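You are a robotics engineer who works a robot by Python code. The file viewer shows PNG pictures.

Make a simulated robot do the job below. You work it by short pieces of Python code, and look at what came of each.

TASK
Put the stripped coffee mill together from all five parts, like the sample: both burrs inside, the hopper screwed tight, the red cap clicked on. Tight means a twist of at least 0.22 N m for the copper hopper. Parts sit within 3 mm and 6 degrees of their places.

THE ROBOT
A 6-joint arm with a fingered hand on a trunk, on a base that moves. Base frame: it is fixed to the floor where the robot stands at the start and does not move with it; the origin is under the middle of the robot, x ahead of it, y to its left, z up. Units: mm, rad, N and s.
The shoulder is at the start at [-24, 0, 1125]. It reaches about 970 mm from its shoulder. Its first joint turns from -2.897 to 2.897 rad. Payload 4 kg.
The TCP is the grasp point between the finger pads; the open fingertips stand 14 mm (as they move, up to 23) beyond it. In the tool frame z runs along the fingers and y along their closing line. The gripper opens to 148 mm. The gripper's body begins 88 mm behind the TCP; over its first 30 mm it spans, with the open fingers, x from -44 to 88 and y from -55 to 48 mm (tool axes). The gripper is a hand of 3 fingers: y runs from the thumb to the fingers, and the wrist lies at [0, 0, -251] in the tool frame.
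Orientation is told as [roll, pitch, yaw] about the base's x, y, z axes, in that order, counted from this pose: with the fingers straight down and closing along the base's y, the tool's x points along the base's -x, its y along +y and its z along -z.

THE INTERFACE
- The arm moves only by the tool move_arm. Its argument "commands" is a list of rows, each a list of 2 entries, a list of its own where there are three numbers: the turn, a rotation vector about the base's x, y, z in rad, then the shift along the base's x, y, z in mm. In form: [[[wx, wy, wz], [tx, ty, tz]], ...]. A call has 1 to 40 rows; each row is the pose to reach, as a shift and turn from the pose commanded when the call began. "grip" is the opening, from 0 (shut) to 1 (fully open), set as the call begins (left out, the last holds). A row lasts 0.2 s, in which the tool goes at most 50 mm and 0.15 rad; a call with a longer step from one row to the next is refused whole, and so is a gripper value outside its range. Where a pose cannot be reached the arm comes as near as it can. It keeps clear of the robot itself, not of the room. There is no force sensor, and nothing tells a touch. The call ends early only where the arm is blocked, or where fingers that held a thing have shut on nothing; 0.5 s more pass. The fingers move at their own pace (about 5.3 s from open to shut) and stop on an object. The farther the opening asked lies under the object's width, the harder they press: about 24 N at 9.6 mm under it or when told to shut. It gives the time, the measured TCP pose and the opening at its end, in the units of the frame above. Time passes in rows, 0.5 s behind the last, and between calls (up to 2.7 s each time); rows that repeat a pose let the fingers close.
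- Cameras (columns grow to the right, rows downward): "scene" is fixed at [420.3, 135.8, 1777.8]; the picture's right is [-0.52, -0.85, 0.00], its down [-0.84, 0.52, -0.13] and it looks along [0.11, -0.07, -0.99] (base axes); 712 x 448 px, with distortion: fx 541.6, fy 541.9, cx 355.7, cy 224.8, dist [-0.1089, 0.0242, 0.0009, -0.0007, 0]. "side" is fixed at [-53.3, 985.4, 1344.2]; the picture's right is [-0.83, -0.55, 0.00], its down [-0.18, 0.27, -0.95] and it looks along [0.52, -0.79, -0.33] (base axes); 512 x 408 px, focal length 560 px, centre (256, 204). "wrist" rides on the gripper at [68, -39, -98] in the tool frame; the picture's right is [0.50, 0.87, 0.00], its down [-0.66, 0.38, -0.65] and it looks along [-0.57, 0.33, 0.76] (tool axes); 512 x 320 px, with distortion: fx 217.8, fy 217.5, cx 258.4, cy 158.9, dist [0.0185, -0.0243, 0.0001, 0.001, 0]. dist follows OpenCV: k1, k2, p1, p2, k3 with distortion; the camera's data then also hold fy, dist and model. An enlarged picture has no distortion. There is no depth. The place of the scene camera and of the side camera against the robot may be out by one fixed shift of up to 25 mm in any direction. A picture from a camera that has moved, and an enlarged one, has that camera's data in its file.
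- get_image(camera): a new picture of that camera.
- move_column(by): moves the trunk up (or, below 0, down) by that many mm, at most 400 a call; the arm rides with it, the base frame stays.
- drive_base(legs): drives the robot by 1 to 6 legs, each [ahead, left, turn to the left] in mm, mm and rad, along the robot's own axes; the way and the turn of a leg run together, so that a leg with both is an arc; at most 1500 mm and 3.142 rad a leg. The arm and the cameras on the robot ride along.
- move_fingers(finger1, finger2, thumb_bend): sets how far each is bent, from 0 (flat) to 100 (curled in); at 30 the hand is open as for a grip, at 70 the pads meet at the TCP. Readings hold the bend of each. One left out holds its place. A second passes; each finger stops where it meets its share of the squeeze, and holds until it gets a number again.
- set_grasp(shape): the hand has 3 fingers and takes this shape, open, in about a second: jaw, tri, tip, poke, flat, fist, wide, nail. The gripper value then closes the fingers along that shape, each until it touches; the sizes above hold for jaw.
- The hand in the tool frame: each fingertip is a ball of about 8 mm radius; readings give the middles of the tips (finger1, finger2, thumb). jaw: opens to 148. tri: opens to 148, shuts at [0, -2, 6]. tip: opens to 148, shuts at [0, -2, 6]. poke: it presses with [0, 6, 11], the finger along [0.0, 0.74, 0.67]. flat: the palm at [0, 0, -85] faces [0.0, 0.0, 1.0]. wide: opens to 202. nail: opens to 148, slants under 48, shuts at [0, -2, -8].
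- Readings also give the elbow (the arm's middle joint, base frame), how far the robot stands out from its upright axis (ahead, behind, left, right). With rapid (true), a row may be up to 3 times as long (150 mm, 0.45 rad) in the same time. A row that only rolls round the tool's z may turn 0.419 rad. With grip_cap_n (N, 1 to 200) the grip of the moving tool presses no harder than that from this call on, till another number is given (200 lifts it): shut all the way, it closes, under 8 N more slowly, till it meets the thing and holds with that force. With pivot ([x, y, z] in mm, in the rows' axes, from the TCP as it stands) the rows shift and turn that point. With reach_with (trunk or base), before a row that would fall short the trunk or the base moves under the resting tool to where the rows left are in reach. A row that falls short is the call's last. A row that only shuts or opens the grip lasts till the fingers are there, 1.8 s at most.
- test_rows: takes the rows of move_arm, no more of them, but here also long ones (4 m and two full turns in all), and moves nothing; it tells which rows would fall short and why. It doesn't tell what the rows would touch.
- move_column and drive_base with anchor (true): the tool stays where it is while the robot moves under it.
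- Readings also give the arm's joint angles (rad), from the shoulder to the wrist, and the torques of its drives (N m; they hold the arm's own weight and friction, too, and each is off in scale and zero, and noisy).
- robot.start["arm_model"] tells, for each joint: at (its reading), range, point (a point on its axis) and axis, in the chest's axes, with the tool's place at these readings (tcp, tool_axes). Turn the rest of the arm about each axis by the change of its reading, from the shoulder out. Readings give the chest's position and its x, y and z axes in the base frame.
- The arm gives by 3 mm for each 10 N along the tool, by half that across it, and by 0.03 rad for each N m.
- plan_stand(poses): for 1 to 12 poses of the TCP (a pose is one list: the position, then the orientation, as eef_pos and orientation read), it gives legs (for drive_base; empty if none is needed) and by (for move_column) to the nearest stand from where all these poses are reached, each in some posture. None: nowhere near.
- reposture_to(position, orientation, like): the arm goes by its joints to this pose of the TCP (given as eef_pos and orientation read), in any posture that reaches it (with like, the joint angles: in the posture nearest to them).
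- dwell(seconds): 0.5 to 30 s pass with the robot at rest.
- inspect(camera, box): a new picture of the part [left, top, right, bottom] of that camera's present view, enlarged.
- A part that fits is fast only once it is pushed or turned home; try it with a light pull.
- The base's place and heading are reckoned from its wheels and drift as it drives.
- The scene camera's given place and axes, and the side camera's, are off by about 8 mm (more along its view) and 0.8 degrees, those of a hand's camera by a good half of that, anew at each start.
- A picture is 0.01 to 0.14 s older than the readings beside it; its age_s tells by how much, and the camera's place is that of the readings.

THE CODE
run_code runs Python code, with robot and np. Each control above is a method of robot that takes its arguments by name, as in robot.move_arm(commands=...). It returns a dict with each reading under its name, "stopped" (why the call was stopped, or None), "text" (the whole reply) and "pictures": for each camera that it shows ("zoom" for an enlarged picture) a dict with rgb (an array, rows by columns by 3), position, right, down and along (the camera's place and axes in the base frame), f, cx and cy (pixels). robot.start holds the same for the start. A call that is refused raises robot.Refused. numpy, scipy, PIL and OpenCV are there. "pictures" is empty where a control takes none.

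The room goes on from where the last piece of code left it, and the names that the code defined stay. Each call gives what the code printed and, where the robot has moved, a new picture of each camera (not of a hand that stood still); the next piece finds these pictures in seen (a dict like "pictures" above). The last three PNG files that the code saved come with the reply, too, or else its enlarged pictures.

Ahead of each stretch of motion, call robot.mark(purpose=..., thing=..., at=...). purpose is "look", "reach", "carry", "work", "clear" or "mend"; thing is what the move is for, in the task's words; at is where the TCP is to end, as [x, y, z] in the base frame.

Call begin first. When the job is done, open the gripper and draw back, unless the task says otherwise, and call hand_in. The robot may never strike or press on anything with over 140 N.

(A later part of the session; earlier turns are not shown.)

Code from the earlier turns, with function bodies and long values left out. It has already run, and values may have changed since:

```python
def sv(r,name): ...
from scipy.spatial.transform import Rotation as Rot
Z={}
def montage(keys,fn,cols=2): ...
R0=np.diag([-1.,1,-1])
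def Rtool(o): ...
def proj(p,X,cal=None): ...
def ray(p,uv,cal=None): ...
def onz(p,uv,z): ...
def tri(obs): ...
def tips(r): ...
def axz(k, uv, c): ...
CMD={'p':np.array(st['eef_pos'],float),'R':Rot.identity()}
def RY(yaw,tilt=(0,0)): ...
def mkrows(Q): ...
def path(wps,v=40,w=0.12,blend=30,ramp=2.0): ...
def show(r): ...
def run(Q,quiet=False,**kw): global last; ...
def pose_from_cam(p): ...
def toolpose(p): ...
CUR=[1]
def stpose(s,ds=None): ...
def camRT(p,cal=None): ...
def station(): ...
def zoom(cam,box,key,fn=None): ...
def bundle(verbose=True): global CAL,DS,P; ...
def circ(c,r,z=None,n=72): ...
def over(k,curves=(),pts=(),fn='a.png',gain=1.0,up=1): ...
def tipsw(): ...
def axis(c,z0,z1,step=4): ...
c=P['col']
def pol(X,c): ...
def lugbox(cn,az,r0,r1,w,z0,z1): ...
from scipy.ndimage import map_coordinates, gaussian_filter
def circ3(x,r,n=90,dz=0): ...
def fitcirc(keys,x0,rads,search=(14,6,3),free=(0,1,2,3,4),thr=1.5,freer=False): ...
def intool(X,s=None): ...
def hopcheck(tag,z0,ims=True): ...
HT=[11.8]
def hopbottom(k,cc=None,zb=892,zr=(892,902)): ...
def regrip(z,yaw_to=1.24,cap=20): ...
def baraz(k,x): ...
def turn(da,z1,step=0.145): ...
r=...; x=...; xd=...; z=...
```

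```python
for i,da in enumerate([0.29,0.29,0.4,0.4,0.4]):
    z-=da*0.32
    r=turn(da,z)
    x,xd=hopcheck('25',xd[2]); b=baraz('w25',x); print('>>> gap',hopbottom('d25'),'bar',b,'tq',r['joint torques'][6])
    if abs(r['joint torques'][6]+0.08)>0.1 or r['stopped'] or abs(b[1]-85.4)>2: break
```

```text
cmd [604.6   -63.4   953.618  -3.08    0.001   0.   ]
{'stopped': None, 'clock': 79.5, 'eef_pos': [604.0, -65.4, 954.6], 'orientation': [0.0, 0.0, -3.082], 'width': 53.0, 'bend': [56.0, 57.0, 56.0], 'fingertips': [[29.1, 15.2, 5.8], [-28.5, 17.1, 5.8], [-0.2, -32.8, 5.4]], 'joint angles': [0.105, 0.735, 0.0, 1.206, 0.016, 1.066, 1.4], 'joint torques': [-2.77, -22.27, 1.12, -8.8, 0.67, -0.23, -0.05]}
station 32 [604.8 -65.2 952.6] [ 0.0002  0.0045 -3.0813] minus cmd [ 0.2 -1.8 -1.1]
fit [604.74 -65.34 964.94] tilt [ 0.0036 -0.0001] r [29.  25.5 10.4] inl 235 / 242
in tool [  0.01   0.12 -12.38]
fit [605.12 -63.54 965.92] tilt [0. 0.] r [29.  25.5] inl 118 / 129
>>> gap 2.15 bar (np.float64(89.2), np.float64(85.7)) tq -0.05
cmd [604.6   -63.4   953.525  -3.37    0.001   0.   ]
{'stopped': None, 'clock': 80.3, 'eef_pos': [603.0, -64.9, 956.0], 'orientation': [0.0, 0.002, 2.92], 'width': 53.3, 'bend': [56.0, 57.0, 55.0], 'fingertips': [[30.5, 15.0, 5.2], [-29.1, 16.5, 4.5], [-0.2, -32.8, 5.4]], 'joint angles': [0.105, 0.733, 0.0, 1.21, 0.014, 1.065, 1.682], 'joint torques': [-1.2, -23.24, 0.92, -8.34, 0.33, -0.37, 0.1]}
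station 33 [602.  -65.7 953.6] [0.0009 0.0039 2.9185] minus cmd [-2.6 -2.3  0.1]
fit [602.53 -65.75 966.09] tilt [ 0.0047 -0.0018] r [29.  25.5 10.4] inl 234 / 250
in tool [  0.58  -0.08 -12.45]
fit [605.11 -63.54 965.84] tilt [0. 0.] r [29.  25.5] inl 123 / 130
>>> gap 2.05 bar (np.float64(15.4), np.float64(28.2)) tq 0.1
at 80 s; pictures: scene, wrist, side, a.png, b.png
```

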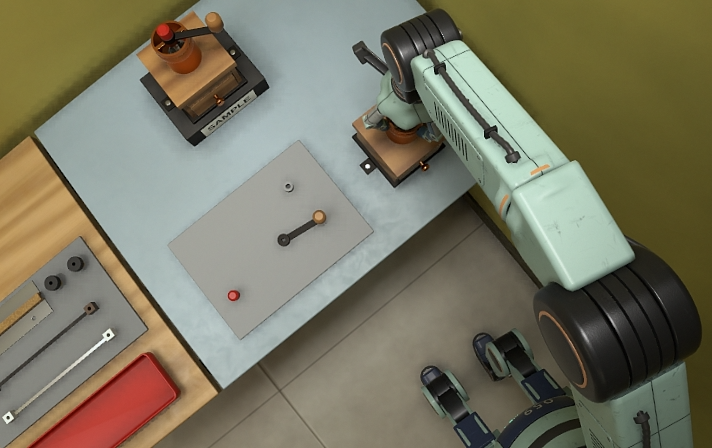

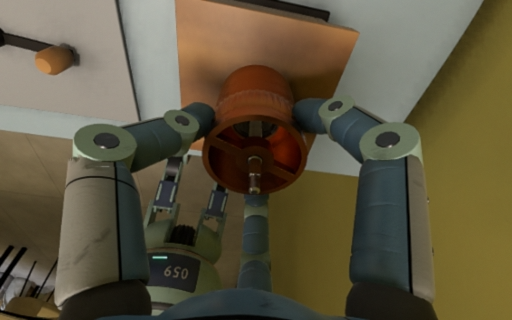

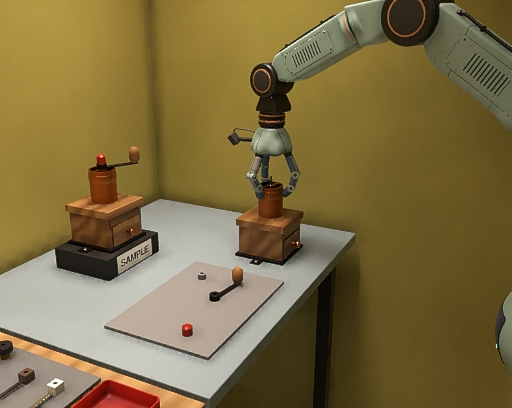

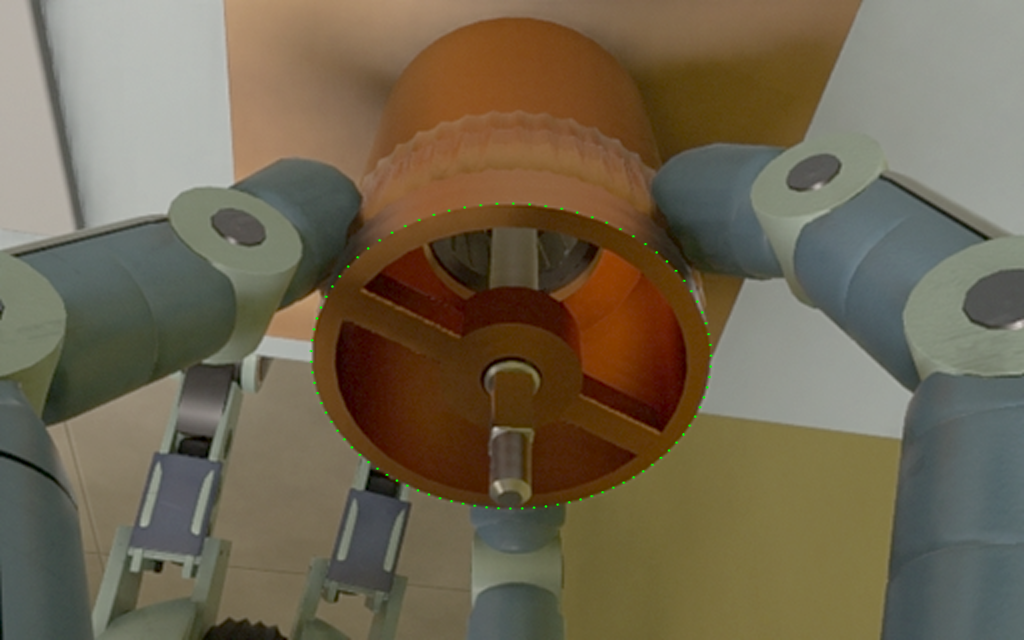

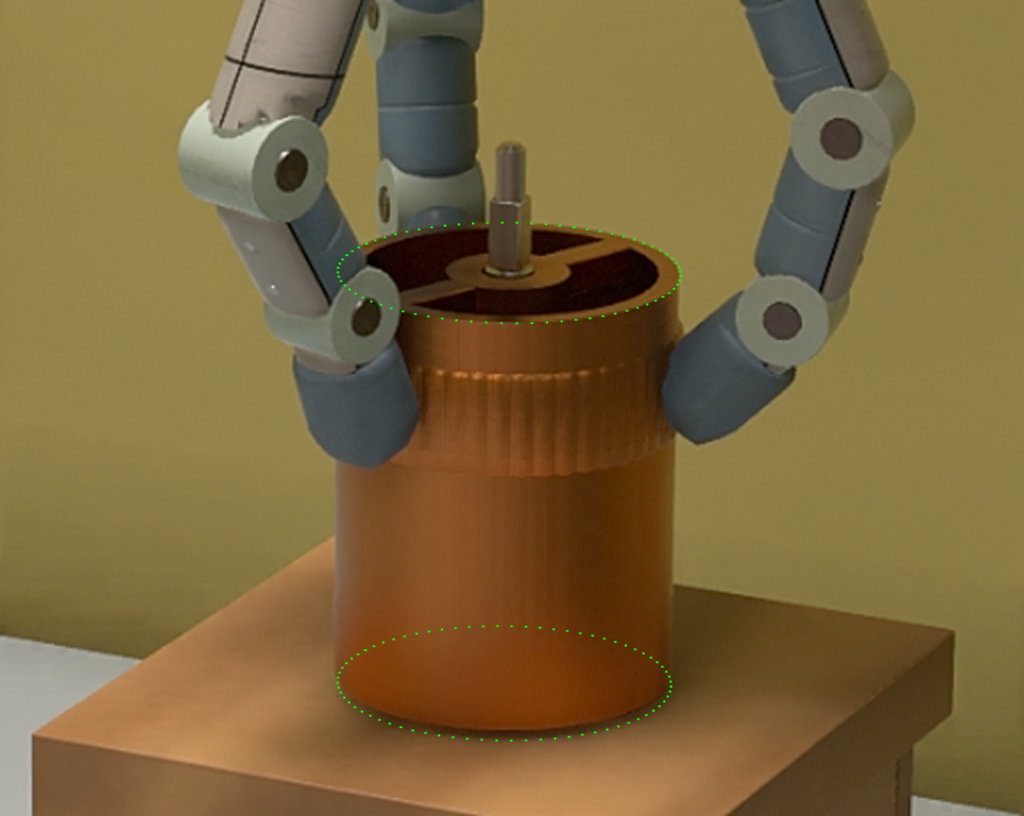

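```python
for i,da in enumerate([0.12,0.1,0.1]):
    r=turn(da,z)
    x,xd=hopcheck('25',xd[2]); print('>>> tq',r['joint torques'][6]+0.08)
    if r['joint torques'][6]+0.08>0.36 or r['stopped']: break
```

```text
cmd [604.6   -63.4   953.525  -3.49    0.001   0.   ]
{'stopped': None, 'clock': 80.9, 'eef_pos': [602.8, -64.8, 956.0], 'orientation': [0.0, 0.001, 2.803], 'width': 52.5, 'bend': [56.0, 57.0, 56.0], 'fingertips': [[30.6, 14.5, 4.6], [-27.3, 16.7, 4.9], [0.1, -33.8, 4.6]], 'joint angles': [0.105, 0.733, 0.0, 1.211, 0.016, 1.063, 1.798], 'joint torques': [-2.01, -23.44, 1.1, -8.93, 0.74, -0.71, 0.28]}
station 34 [603.4 -65.5 952.5] [0.0021 0.0041 2.8023] minus cmd [-1.2 -2.1 -1.1]
fit [604.1  -65.41 964.87] tilt [ 0.0008 -0.    ] r [29.  25.5 10.4] inl 226 / 239
in tool [  0.7   -0.29 -12.4 ]
fit [605.08 -63.54 965.83] tilt [0. 0.] r [29.  25.5] inl 123 / 126
>>> tq 0.36000000000000004
at 81 s; pictures: scene, wrist, side, a.png, b.png
```

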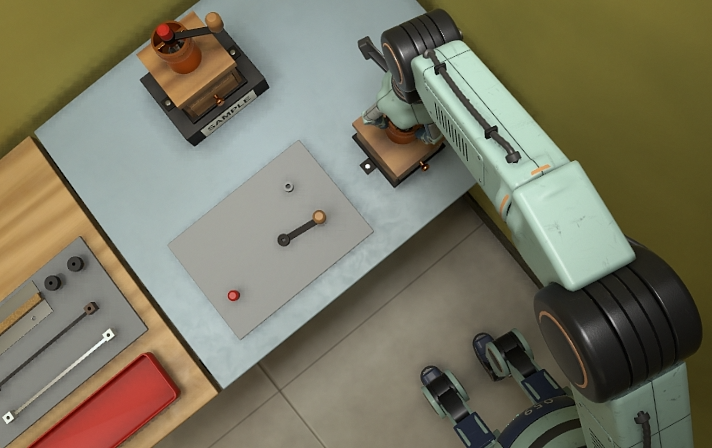

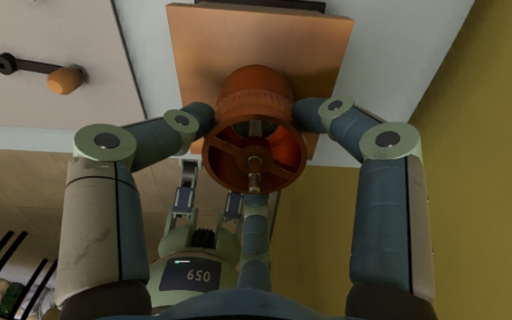

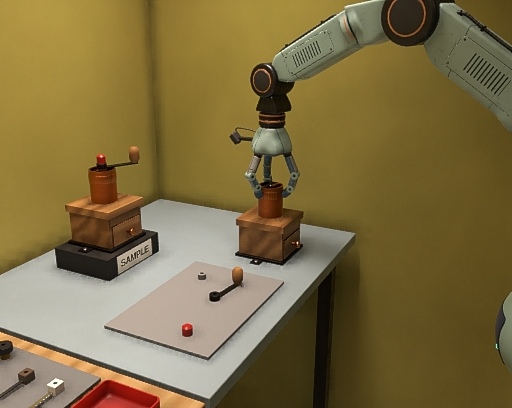

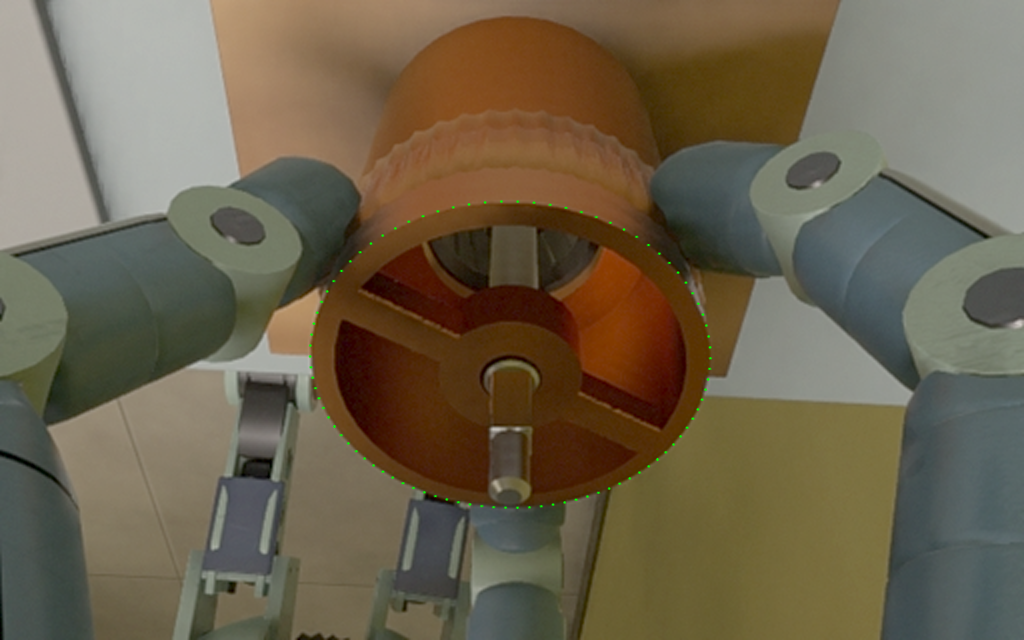

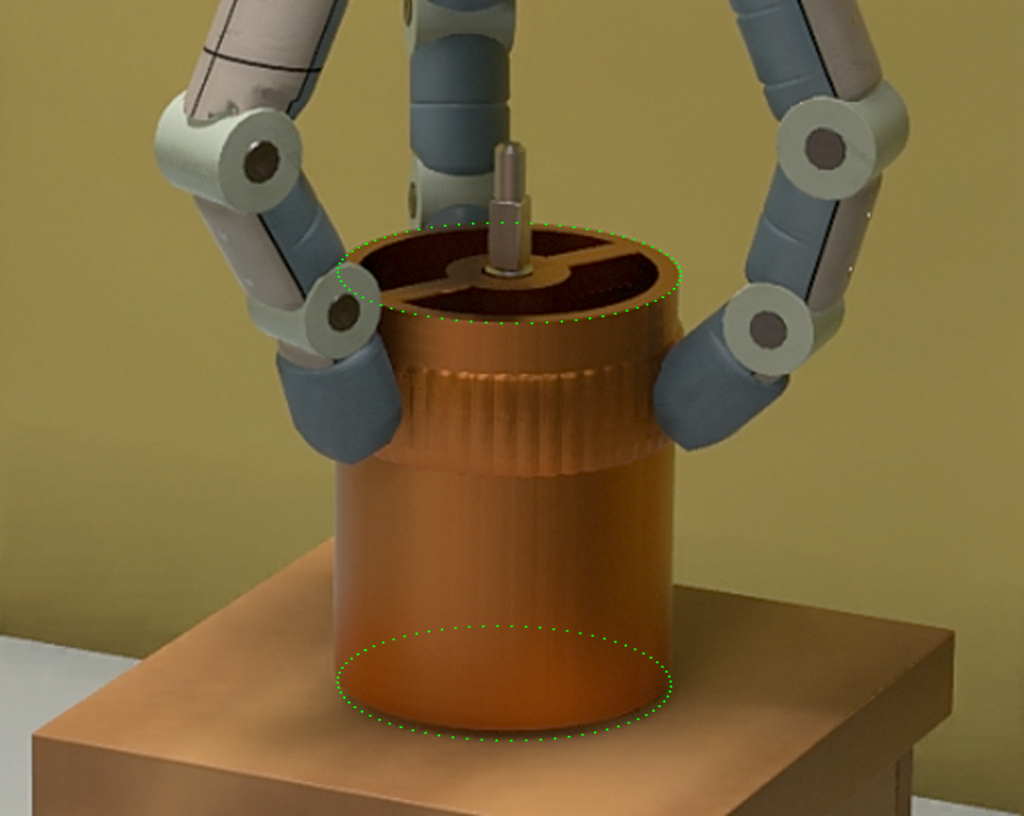

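```python
zoom('wrist',[235,145,275,200],'w34s')
robot.mark(purpose='clear',thing='copper hopper',at=[605,-64,1020])
q=CMD['q'].copy()
r=run([q],grip=0.47)
robot.mark(purpose='reach',thing='crank',at=[559,208.7,822])
Q=path([[604.6,-63.4,1050,-3.05],[560,208.9,960,-1.3,0,0],[560,208.9,850,-1.058,0,0]],v=40,w=0.145,blend=45)
print(len(Q))
r=run(Q)
station()
hb=P['hub']
zoom('wrist',[130,50,330,185],'w35'); zoom('wrist',[225,85,290,140],'w35h'); zoom('side',[250,170,290,202],'d35m'); zoom('scene',[380,90,430,135],'s35m')
over('w35',[circ(hb,10.7),circ(P['knob'],7)],[],'a.png',1.3,2); over('d35m',[],[],'b.png',1.4,2); over('s35m',[],[],'c.png',1.2,2)
```

```text
cmd [604.6   -63.4   953.525  -3.49    0.001   0.   ]
{'stopped': None, 'clock': 81.9, 'eef_pos': [603.3, -63.8, 954.5], 'orientation': [0.0, 0.002, 2.797], 'width': 70.1, 'bend': [51.0, 51.0, 51.0], 'fingertips': [[37.3, 20.9, 6.5], [-36.5, 21.6, 4.3], [0.8, -43.2, 5.5]], 'joint angles': [0.103, 0.735, 0.0, 1.208, 0.016, 1.065, 1.806], 'joint torques': [-0.99, -22.54, 1.18, -7.91, 0.11, -0.04, -0.06]}
20
cmd [560.    208.9   850.     -1.058   0.      0.   ]
{'stopped': None, 'clock': 86.3, 'eef_pos': [559.1, 208.6, 850.0], 'orientation': [-0.005, 0.004, -1.062], 'width': 70.3, 'bend': [51.0, 51.0, 51.0], 'fingertips': [[37.3, 20.9, 6.5], [-36.5, 21.6, 4.3], [0.8, -43.2, 5.5]], 'joint angles': [-0.344, 0.869, 0.0, 1.288, -0.056, 0.864, -0.133], 'joint torques': [-2.12, -23.43, 1.14, -7.06, 0.06, -0.02, -0.07]}
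station 35 [559.4 208.4 849.3] [-0.003   0.0026 -1.0589] minus cmd [-0.6 -0.5 -0.7]
at 86 s; pictures: scene, wrist, side, a.png, b.png, c.png
```

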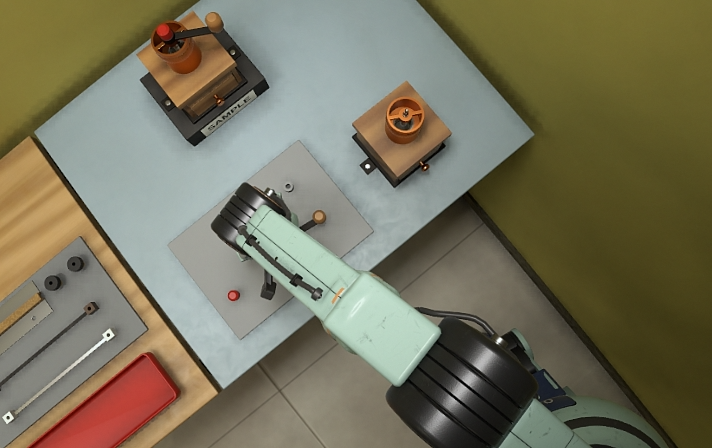

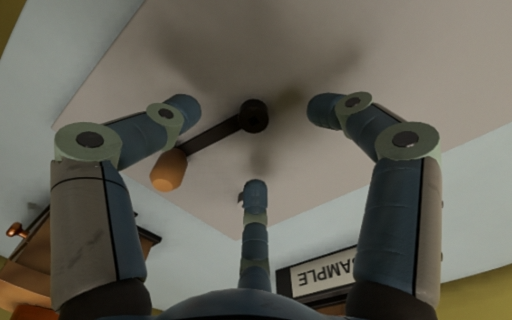

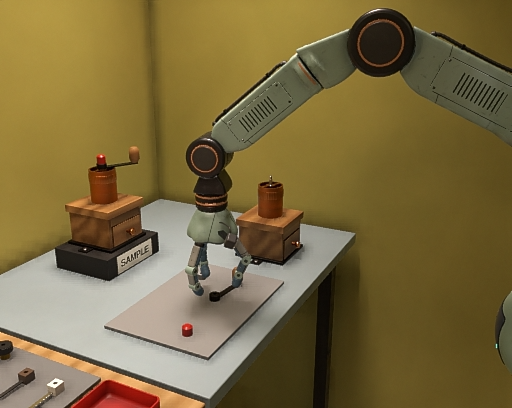

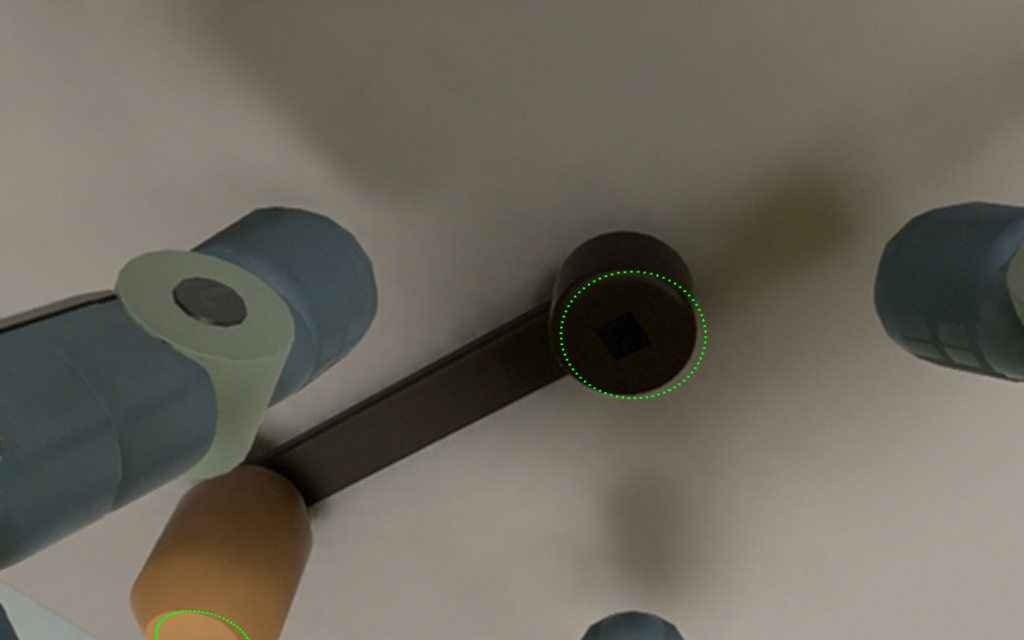

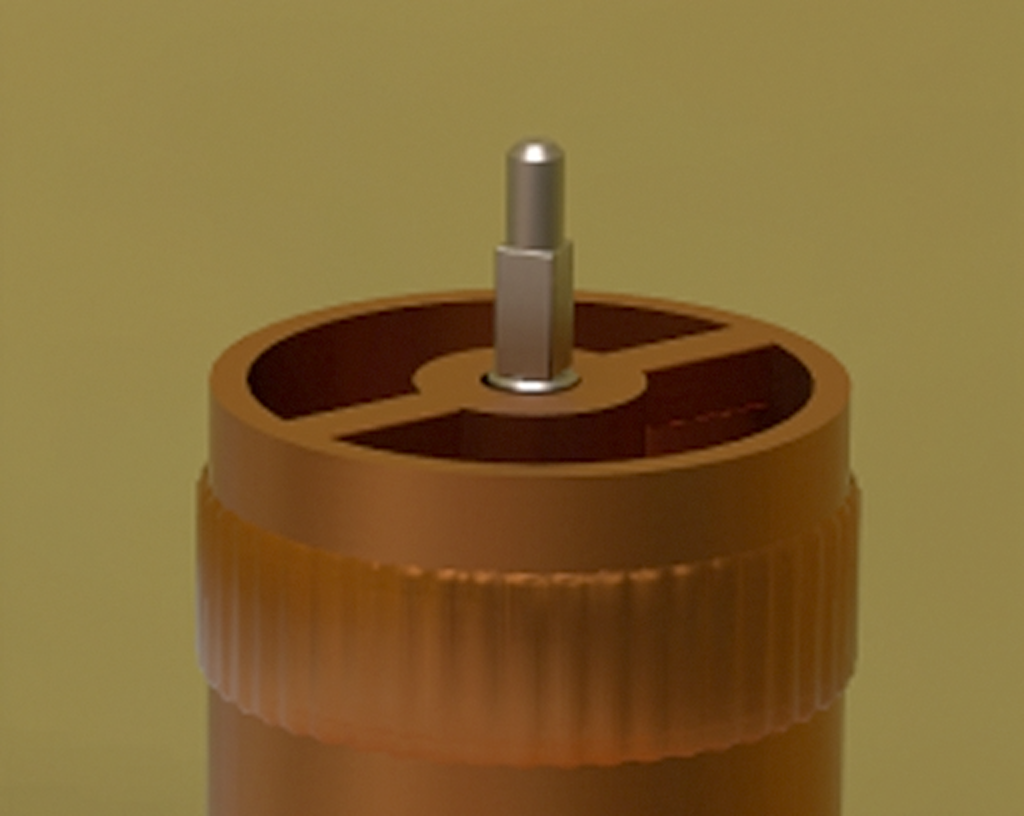

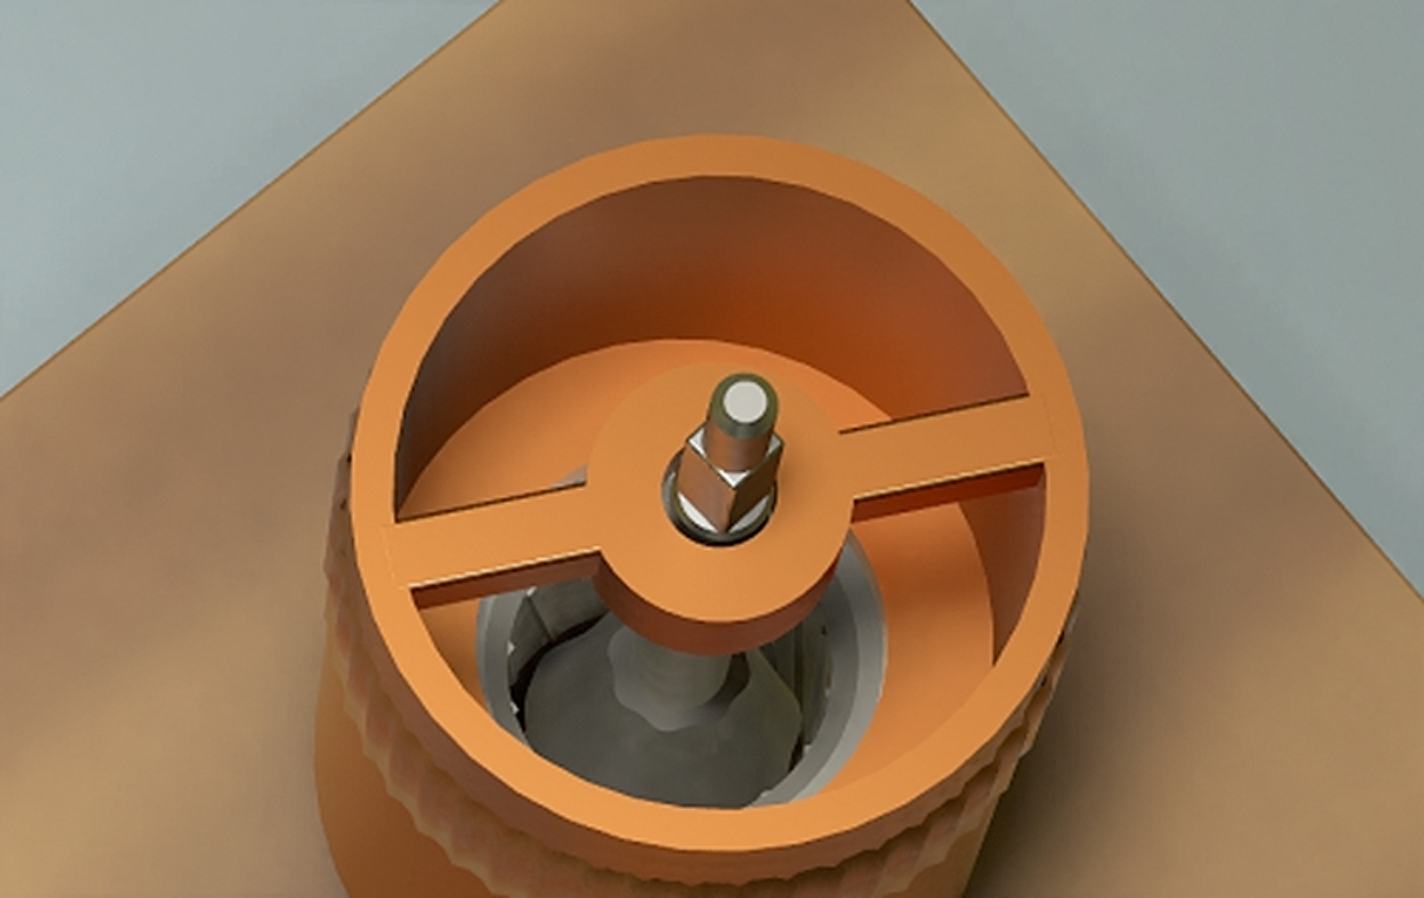

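```python
def u2(uv): return (np.array(uv)+0.5)/2-0.5
S=[onz('s35m',u2(uv),978.5) for uv in [(688,442),(734,488),(784,446)]]
print(pol(S[1],S[0]),pol(S[2],S[1]),pol(S[2],S[0]))
pin=tri([('s35m',u2((745,402))),('d35m',u2((536,142)))]); print('pin',pin)
xh=fitcirc(['s35m','d35m'],[c[0],c[1],965.8],[29,25.5],search=(5,3,2),free=(0,1,2),freer=True)
print([axz('d35m',u2(uv),pin) for uv in [(496,248),(574,243),(496,375),(507,200)]])
def sq(cn,az,w,z):
    C=[np.array([cn[0]+w/np.sqrt(2)*np.cos(az+np.pi/4+k*np.pi/2),cn[1]+w/np.sqrt(2)*np.sin(az+np.pi/4+k*np.pi/2),z]) for k in range(5)]
    return np.concatenate([np.linspace(a,b,7) for a,b in zip(C[:-1],C[1:])])
x=fitcirc(['w35h'],hb+[-0.7,-1.2,0],[10.6],search=(5,3,2),free=(0,1,2),thr=0.6); Rt,t=stpose(CUR[0]); print('hub rel',x[:3]-t)
print('hole on z',onz('w35',u2((623,335)),819.2)-t)
print('arm az',pol(P['knob'],hb))
H=[onz('z11',uv,819.2) for uv in [(150,325),(178,308),(195,336),(167,353)]]; print([pol(H[(i+1)%4],H[i]) for i in range(4)])
over('w35h',[circ3(x,10.6,36),sq(x,np.radians(-90.6),6.2,x[2])],[],'a.png',2.2,2); over('w34s',[],[],'b.png',1.8,2); over('w9hub',[],[],'c.png',1.8,2)
```

```text
(5.1, -167.9) (5.1, -81.2) (7.4, -124.4)
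pin [604.69006907 -64.04687841 988.10322904]
fit [604.87 -63.88 965.79] tilt [0. 0.] r [28.92 25.57] inl 308 / 329
[(np.float64(978.2), 3.6), (np.float64(978.7), 3.4), (np.float64(966.2), 3.5), (np.float64(982.7), 2.7)]
fit [558.4  207.54 818.84] tilt [0. 0.] r [10.6] inl 61 / 70
hub rel [ -1.04884994  -0.86131847 -30.42027907]
hole on z [ -1.50038432  -0.74835061 -30.06071234]
arm az (75.8, -90.7)
[(6.1, -90.2), (6.2, -179.8), (6.1, 89.8), (6.2, 0.2)]
at 86 s; pictures: a.png, b.png, c.png
```

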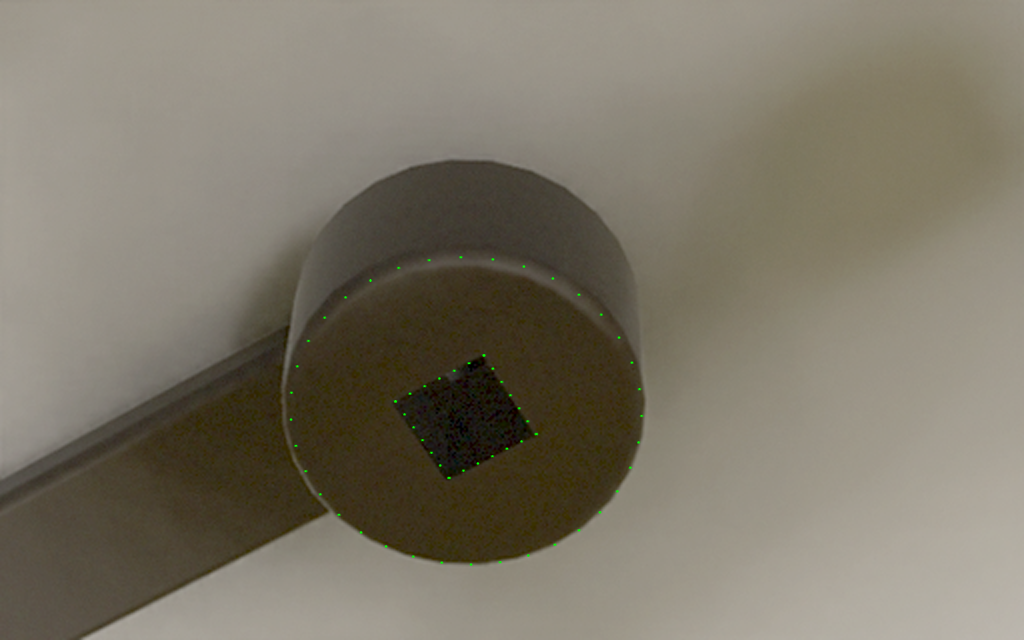

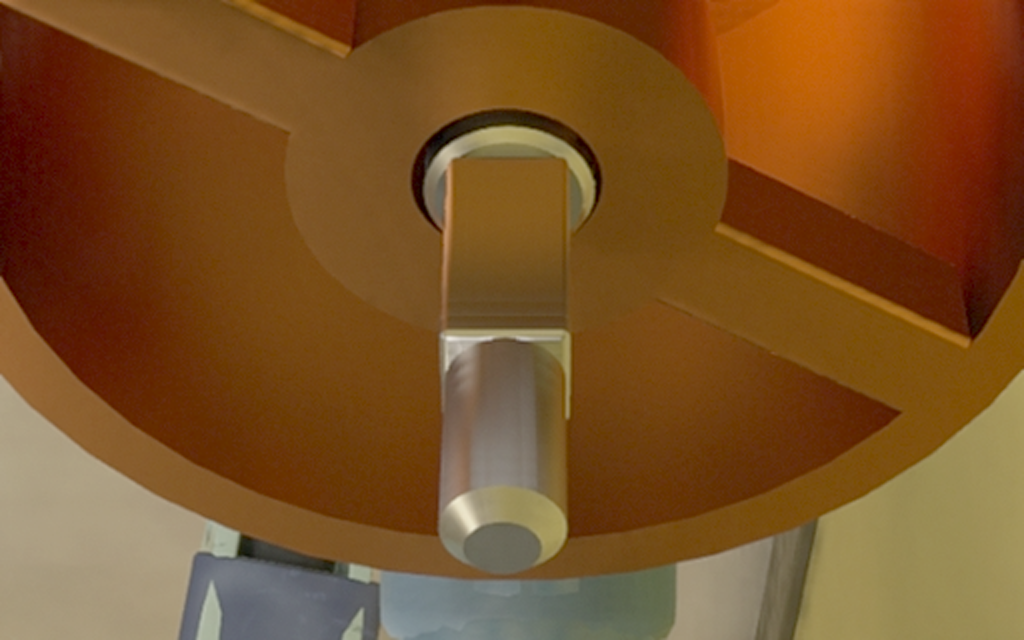

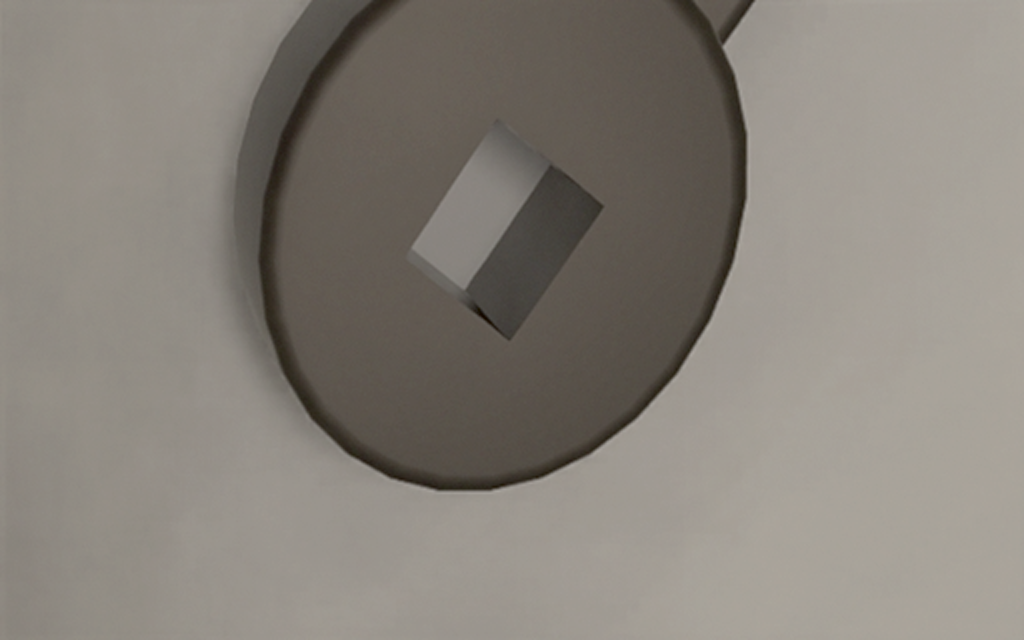

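```python
robot.mark(purpose='reach',thing='crank',at=[559,208.5,822])
q=CMD['q'].copy(); q[:2]+=[-1.05,-0.86]; q[2]=822.0
r=run(path([q],v=8,ramp=1.5),grip=0.24,quiet=True)
station(); Rt,t=stpose(CUR[0])
zoom('wrist',[215,105,300,175],'w36h')
x=fitcirc(['w36h'],t-[0,0,2.4],[10.6],search=(12,6,3),free=(0,1,2),thr=0.6); d=x[:3]-t; print('hub rel',d)
over('w36h',[circ3(x,10.6,36),sq(x,np.radians(-90.6),6.2,x[2])],[],'a.png',2.2,2)
zoom('side',[190,265,250,312],'d36'); over('d36',[],[],'b.png',1.4,2)
```

```text
station 36 [557.4 208.7 821.4] [-0.0018  0.0046 -1.0617] minus cmd [-1.5  0.7 -0.6]
fit [555.96 210.26 821.87] tilt [0. 0.] r [10.6] inl 59 / 69
hub rel [-1.48420663  1.51515784  0.49497113]
at 88 s; pictures: scene, wrist, side, a.png, b.png
```

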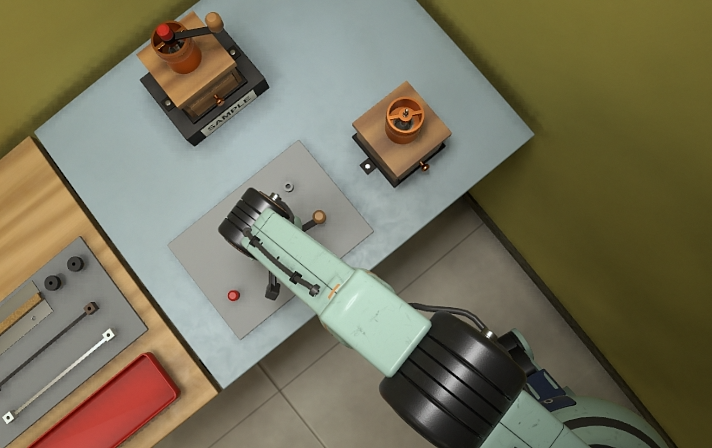

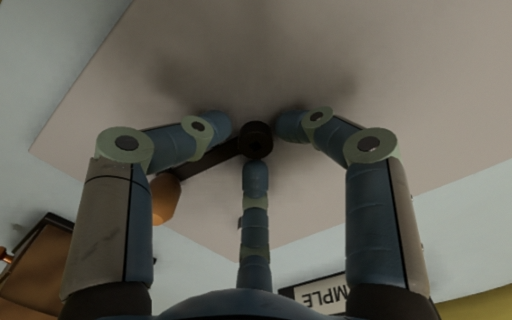

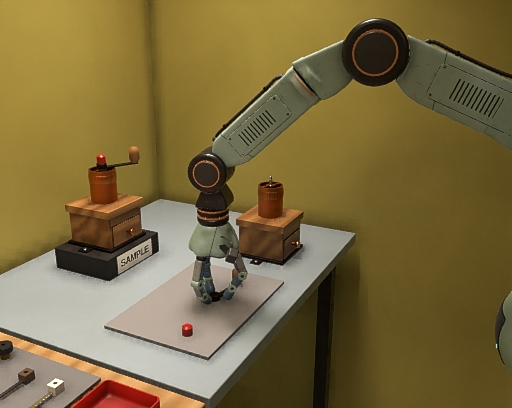

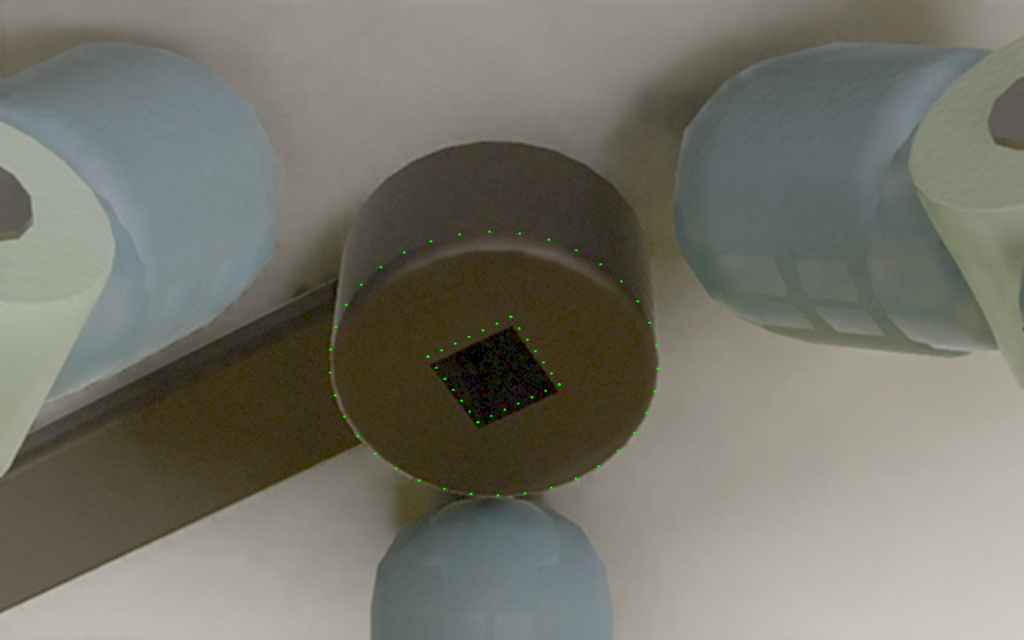

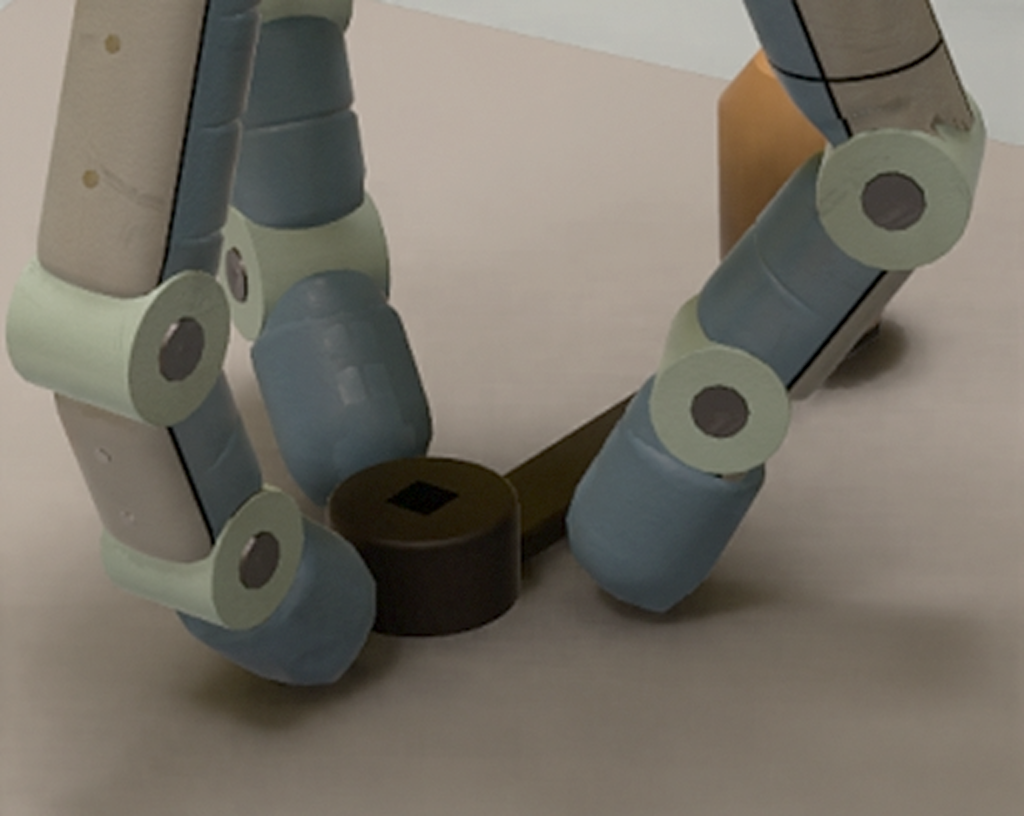

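```python
d=onz('w36h',u2((494,378)),t[2]-2.3)-t; print(d)
q=CMD['q'].copy(); q[:2]+=np.clip(d[:2],-1,1)
r=run([q]*2,grip=0.0,grip_cap_n=16)
station(); Rt,t=stpose(CUR[0])
zoom('wrist',[215,105,300,175],'w37h'); zoom('wrist',[140,100,300,235],'w37'); zoom('side',[190,265,250,312],'d37')
over('w37h',[sq(t,np.radians(-90.6),6.2,t[2]-2.3)],[],'a.png',2.2,2); over('d37',[circ(hb,10.7,n=36)],[],'b.png',1.4,2); over('w37',[],[],'c.png',1.6,2)
```

```text
[ 0.85526199  0.07601572 -2.3       ]
cmd [559.805 208.116 822.     -1.058   0.      0.   ]
{'stopped': None, 'clock': 89.4, 'eef_pos': [558.7, 208.4, 822.7], 'orientation': [-0.005, 0.004, -1.062], 'width': 18.2, 'bend': [66.0, 66.0, 66.0], 'fingertips': [[13.8, 7.4, 5.4], [-15.3, 9.1, 5.4], [-0.4, -12.7, 5.4]], 'joint angles': [-0.34, 0.913, 0.0, 1.288, -0.059, 0.82, -0.131], 'joint torques': [-2.28, -23.46, 0.91, -7.03, 0.12, 0.06, -0.09]}
station 37 [558.4 207.7 821.4] [-0.0011  0.005  -1.0618] minus cmd [-1.4 -0.4 -0.6]
at 89 s; pictures: scene, wrist, side, a.png, b.png, c.png
```

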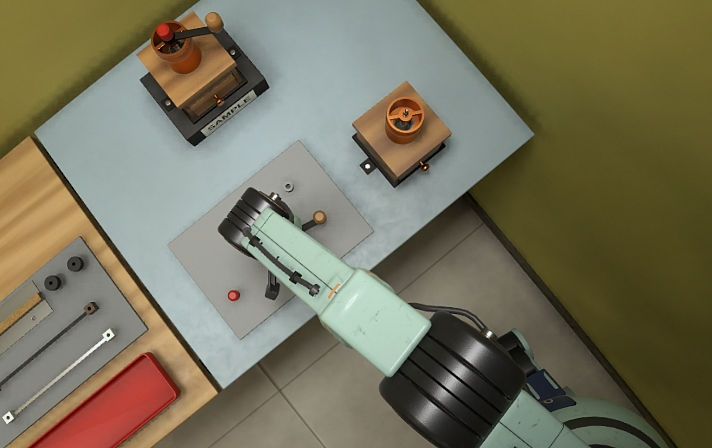

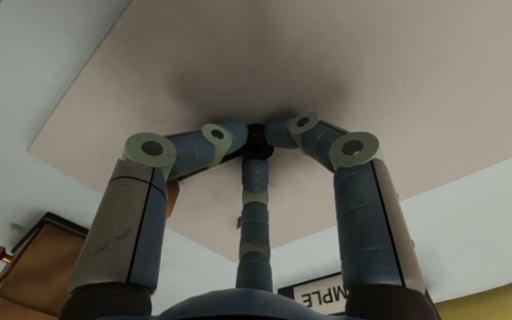

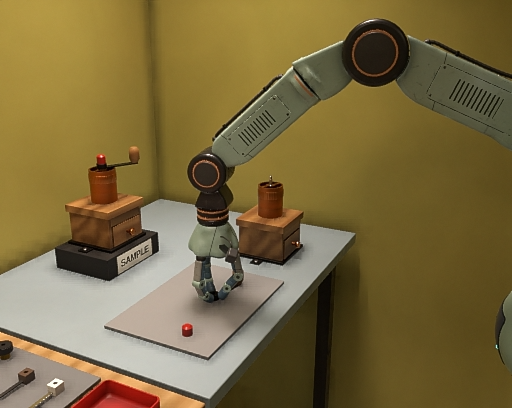

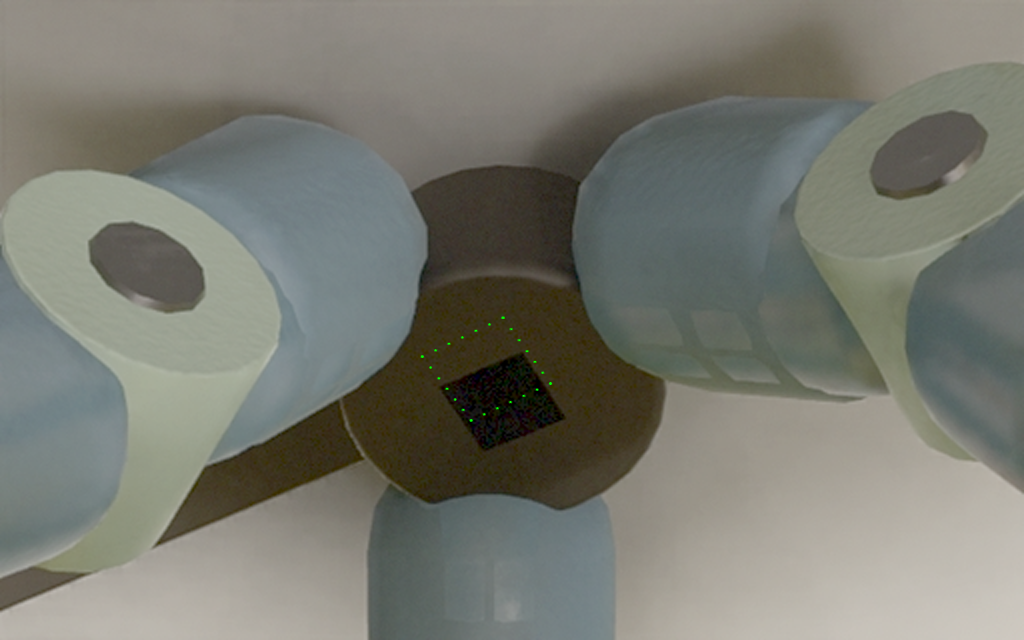

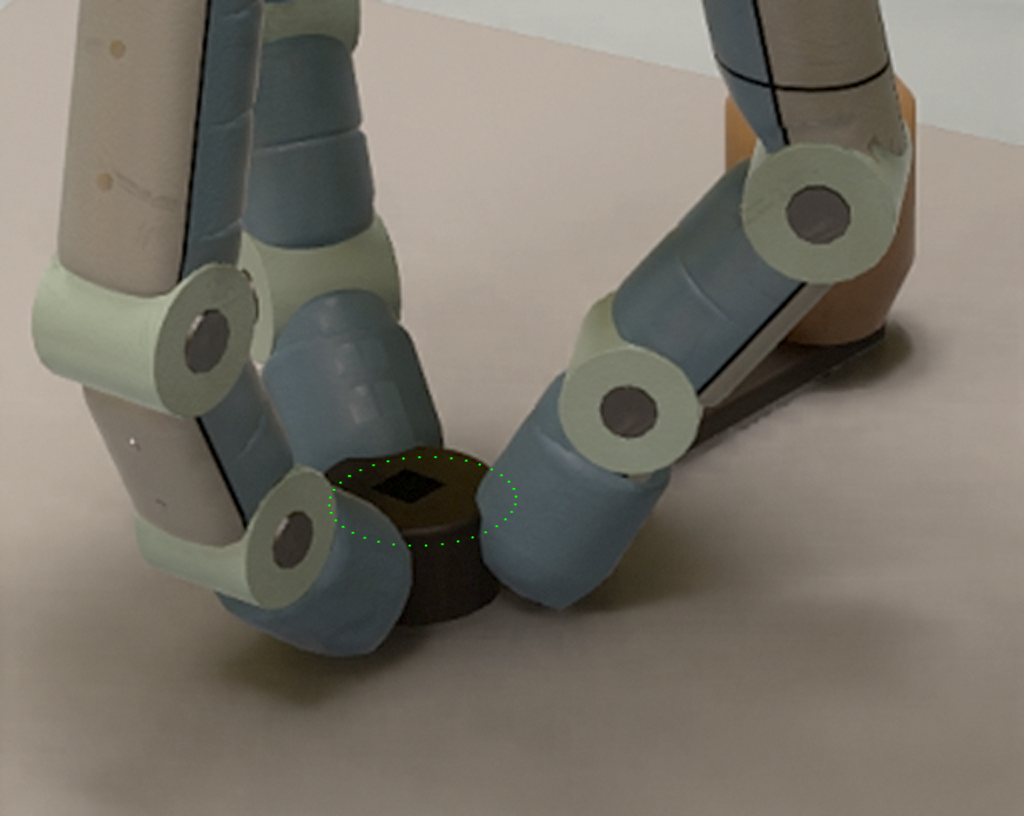

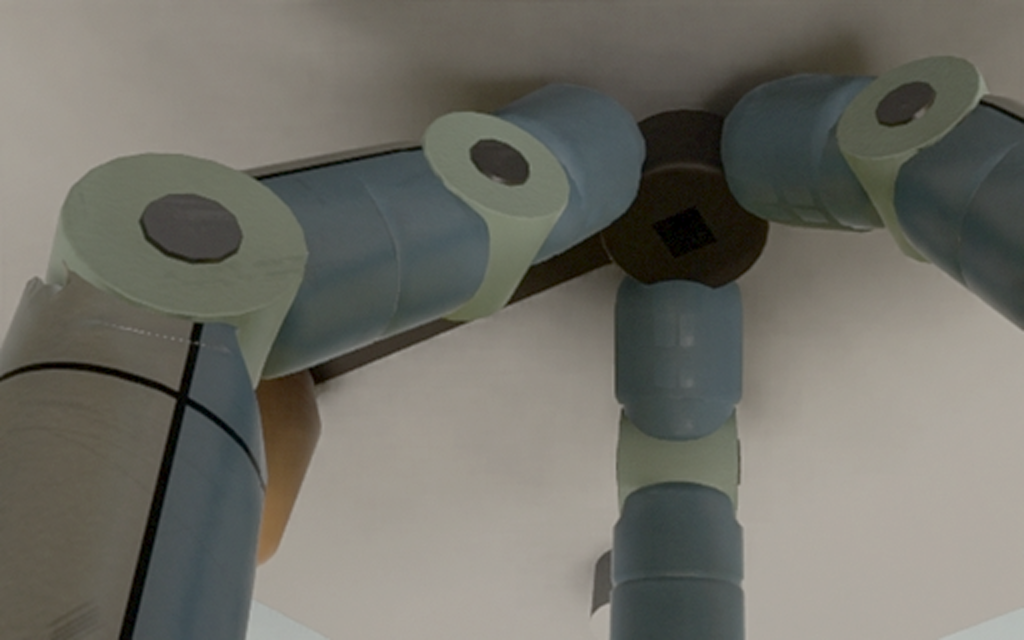

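```python
robot.mark(purpose='carry',thing='crank',at=[604.7,-64,980])
Q=path([[559.8,208.1,925,-0.8],[590,55,1040,0.25],[605.3,-65.5,1040,0.747],[605.3,-65.5,1007,0.747]],v=35,w=0.145,blend=35)
print(len(Q))
r=run(Q)
station(); Rt,t=stpose(CUR[0])
zoom('wrist',[215,105,300,175],'w38h'); zoom('wrist',[180,55,330,185],'w38'); zoom('side',[250,158,290,192],'d38'); zoom('side',[222,140,302,200],'d38b'); zoom('scene',[355,60,445,140],'s38')
over('w38h',[sq(t,np.radians(10.7),6.2,t[2]-2.3)],[],'a.png',2.2,2); over('d38b',[axis(pin,965,1030)],[],'b.png',1.5,2); over('w38',[circ3(xh,29)],[],'c.png',1.7,2)
```

```text
17
cmd [ 605.3    -65.5   1007.       0.747    0.       0.   ]
{'stopped': None, 'clock': 93.3, 'eef_pos': [603.6, -67.5, 1007.4], 'orientation': [0.0, 0.005, 0.743], 'width': 18.2, 'bend': [67.0, 65.0, 66.0], 'fingertips': [[13.6, 8.5, 4.4], [-15.3, 9.1, 5.4], [-0.4, -12.7, 5.4]], 'joint angles': [0.108, 0.681, 0.0, 1.15, 0.01, 1.183, -2.426], 'joint torques': [-0.89, -22.22, 1.22, -8.83, -0.02, -0.01, -0.06]}
station 38 [ 601.4  -66.9 1006.4] [0.0009 0.0069 0.7436] minus cmd [-3.9 -1.4 -0.6]
at 93 s; pictures: scene, wrist, side, a.png, b.png, c.png
```

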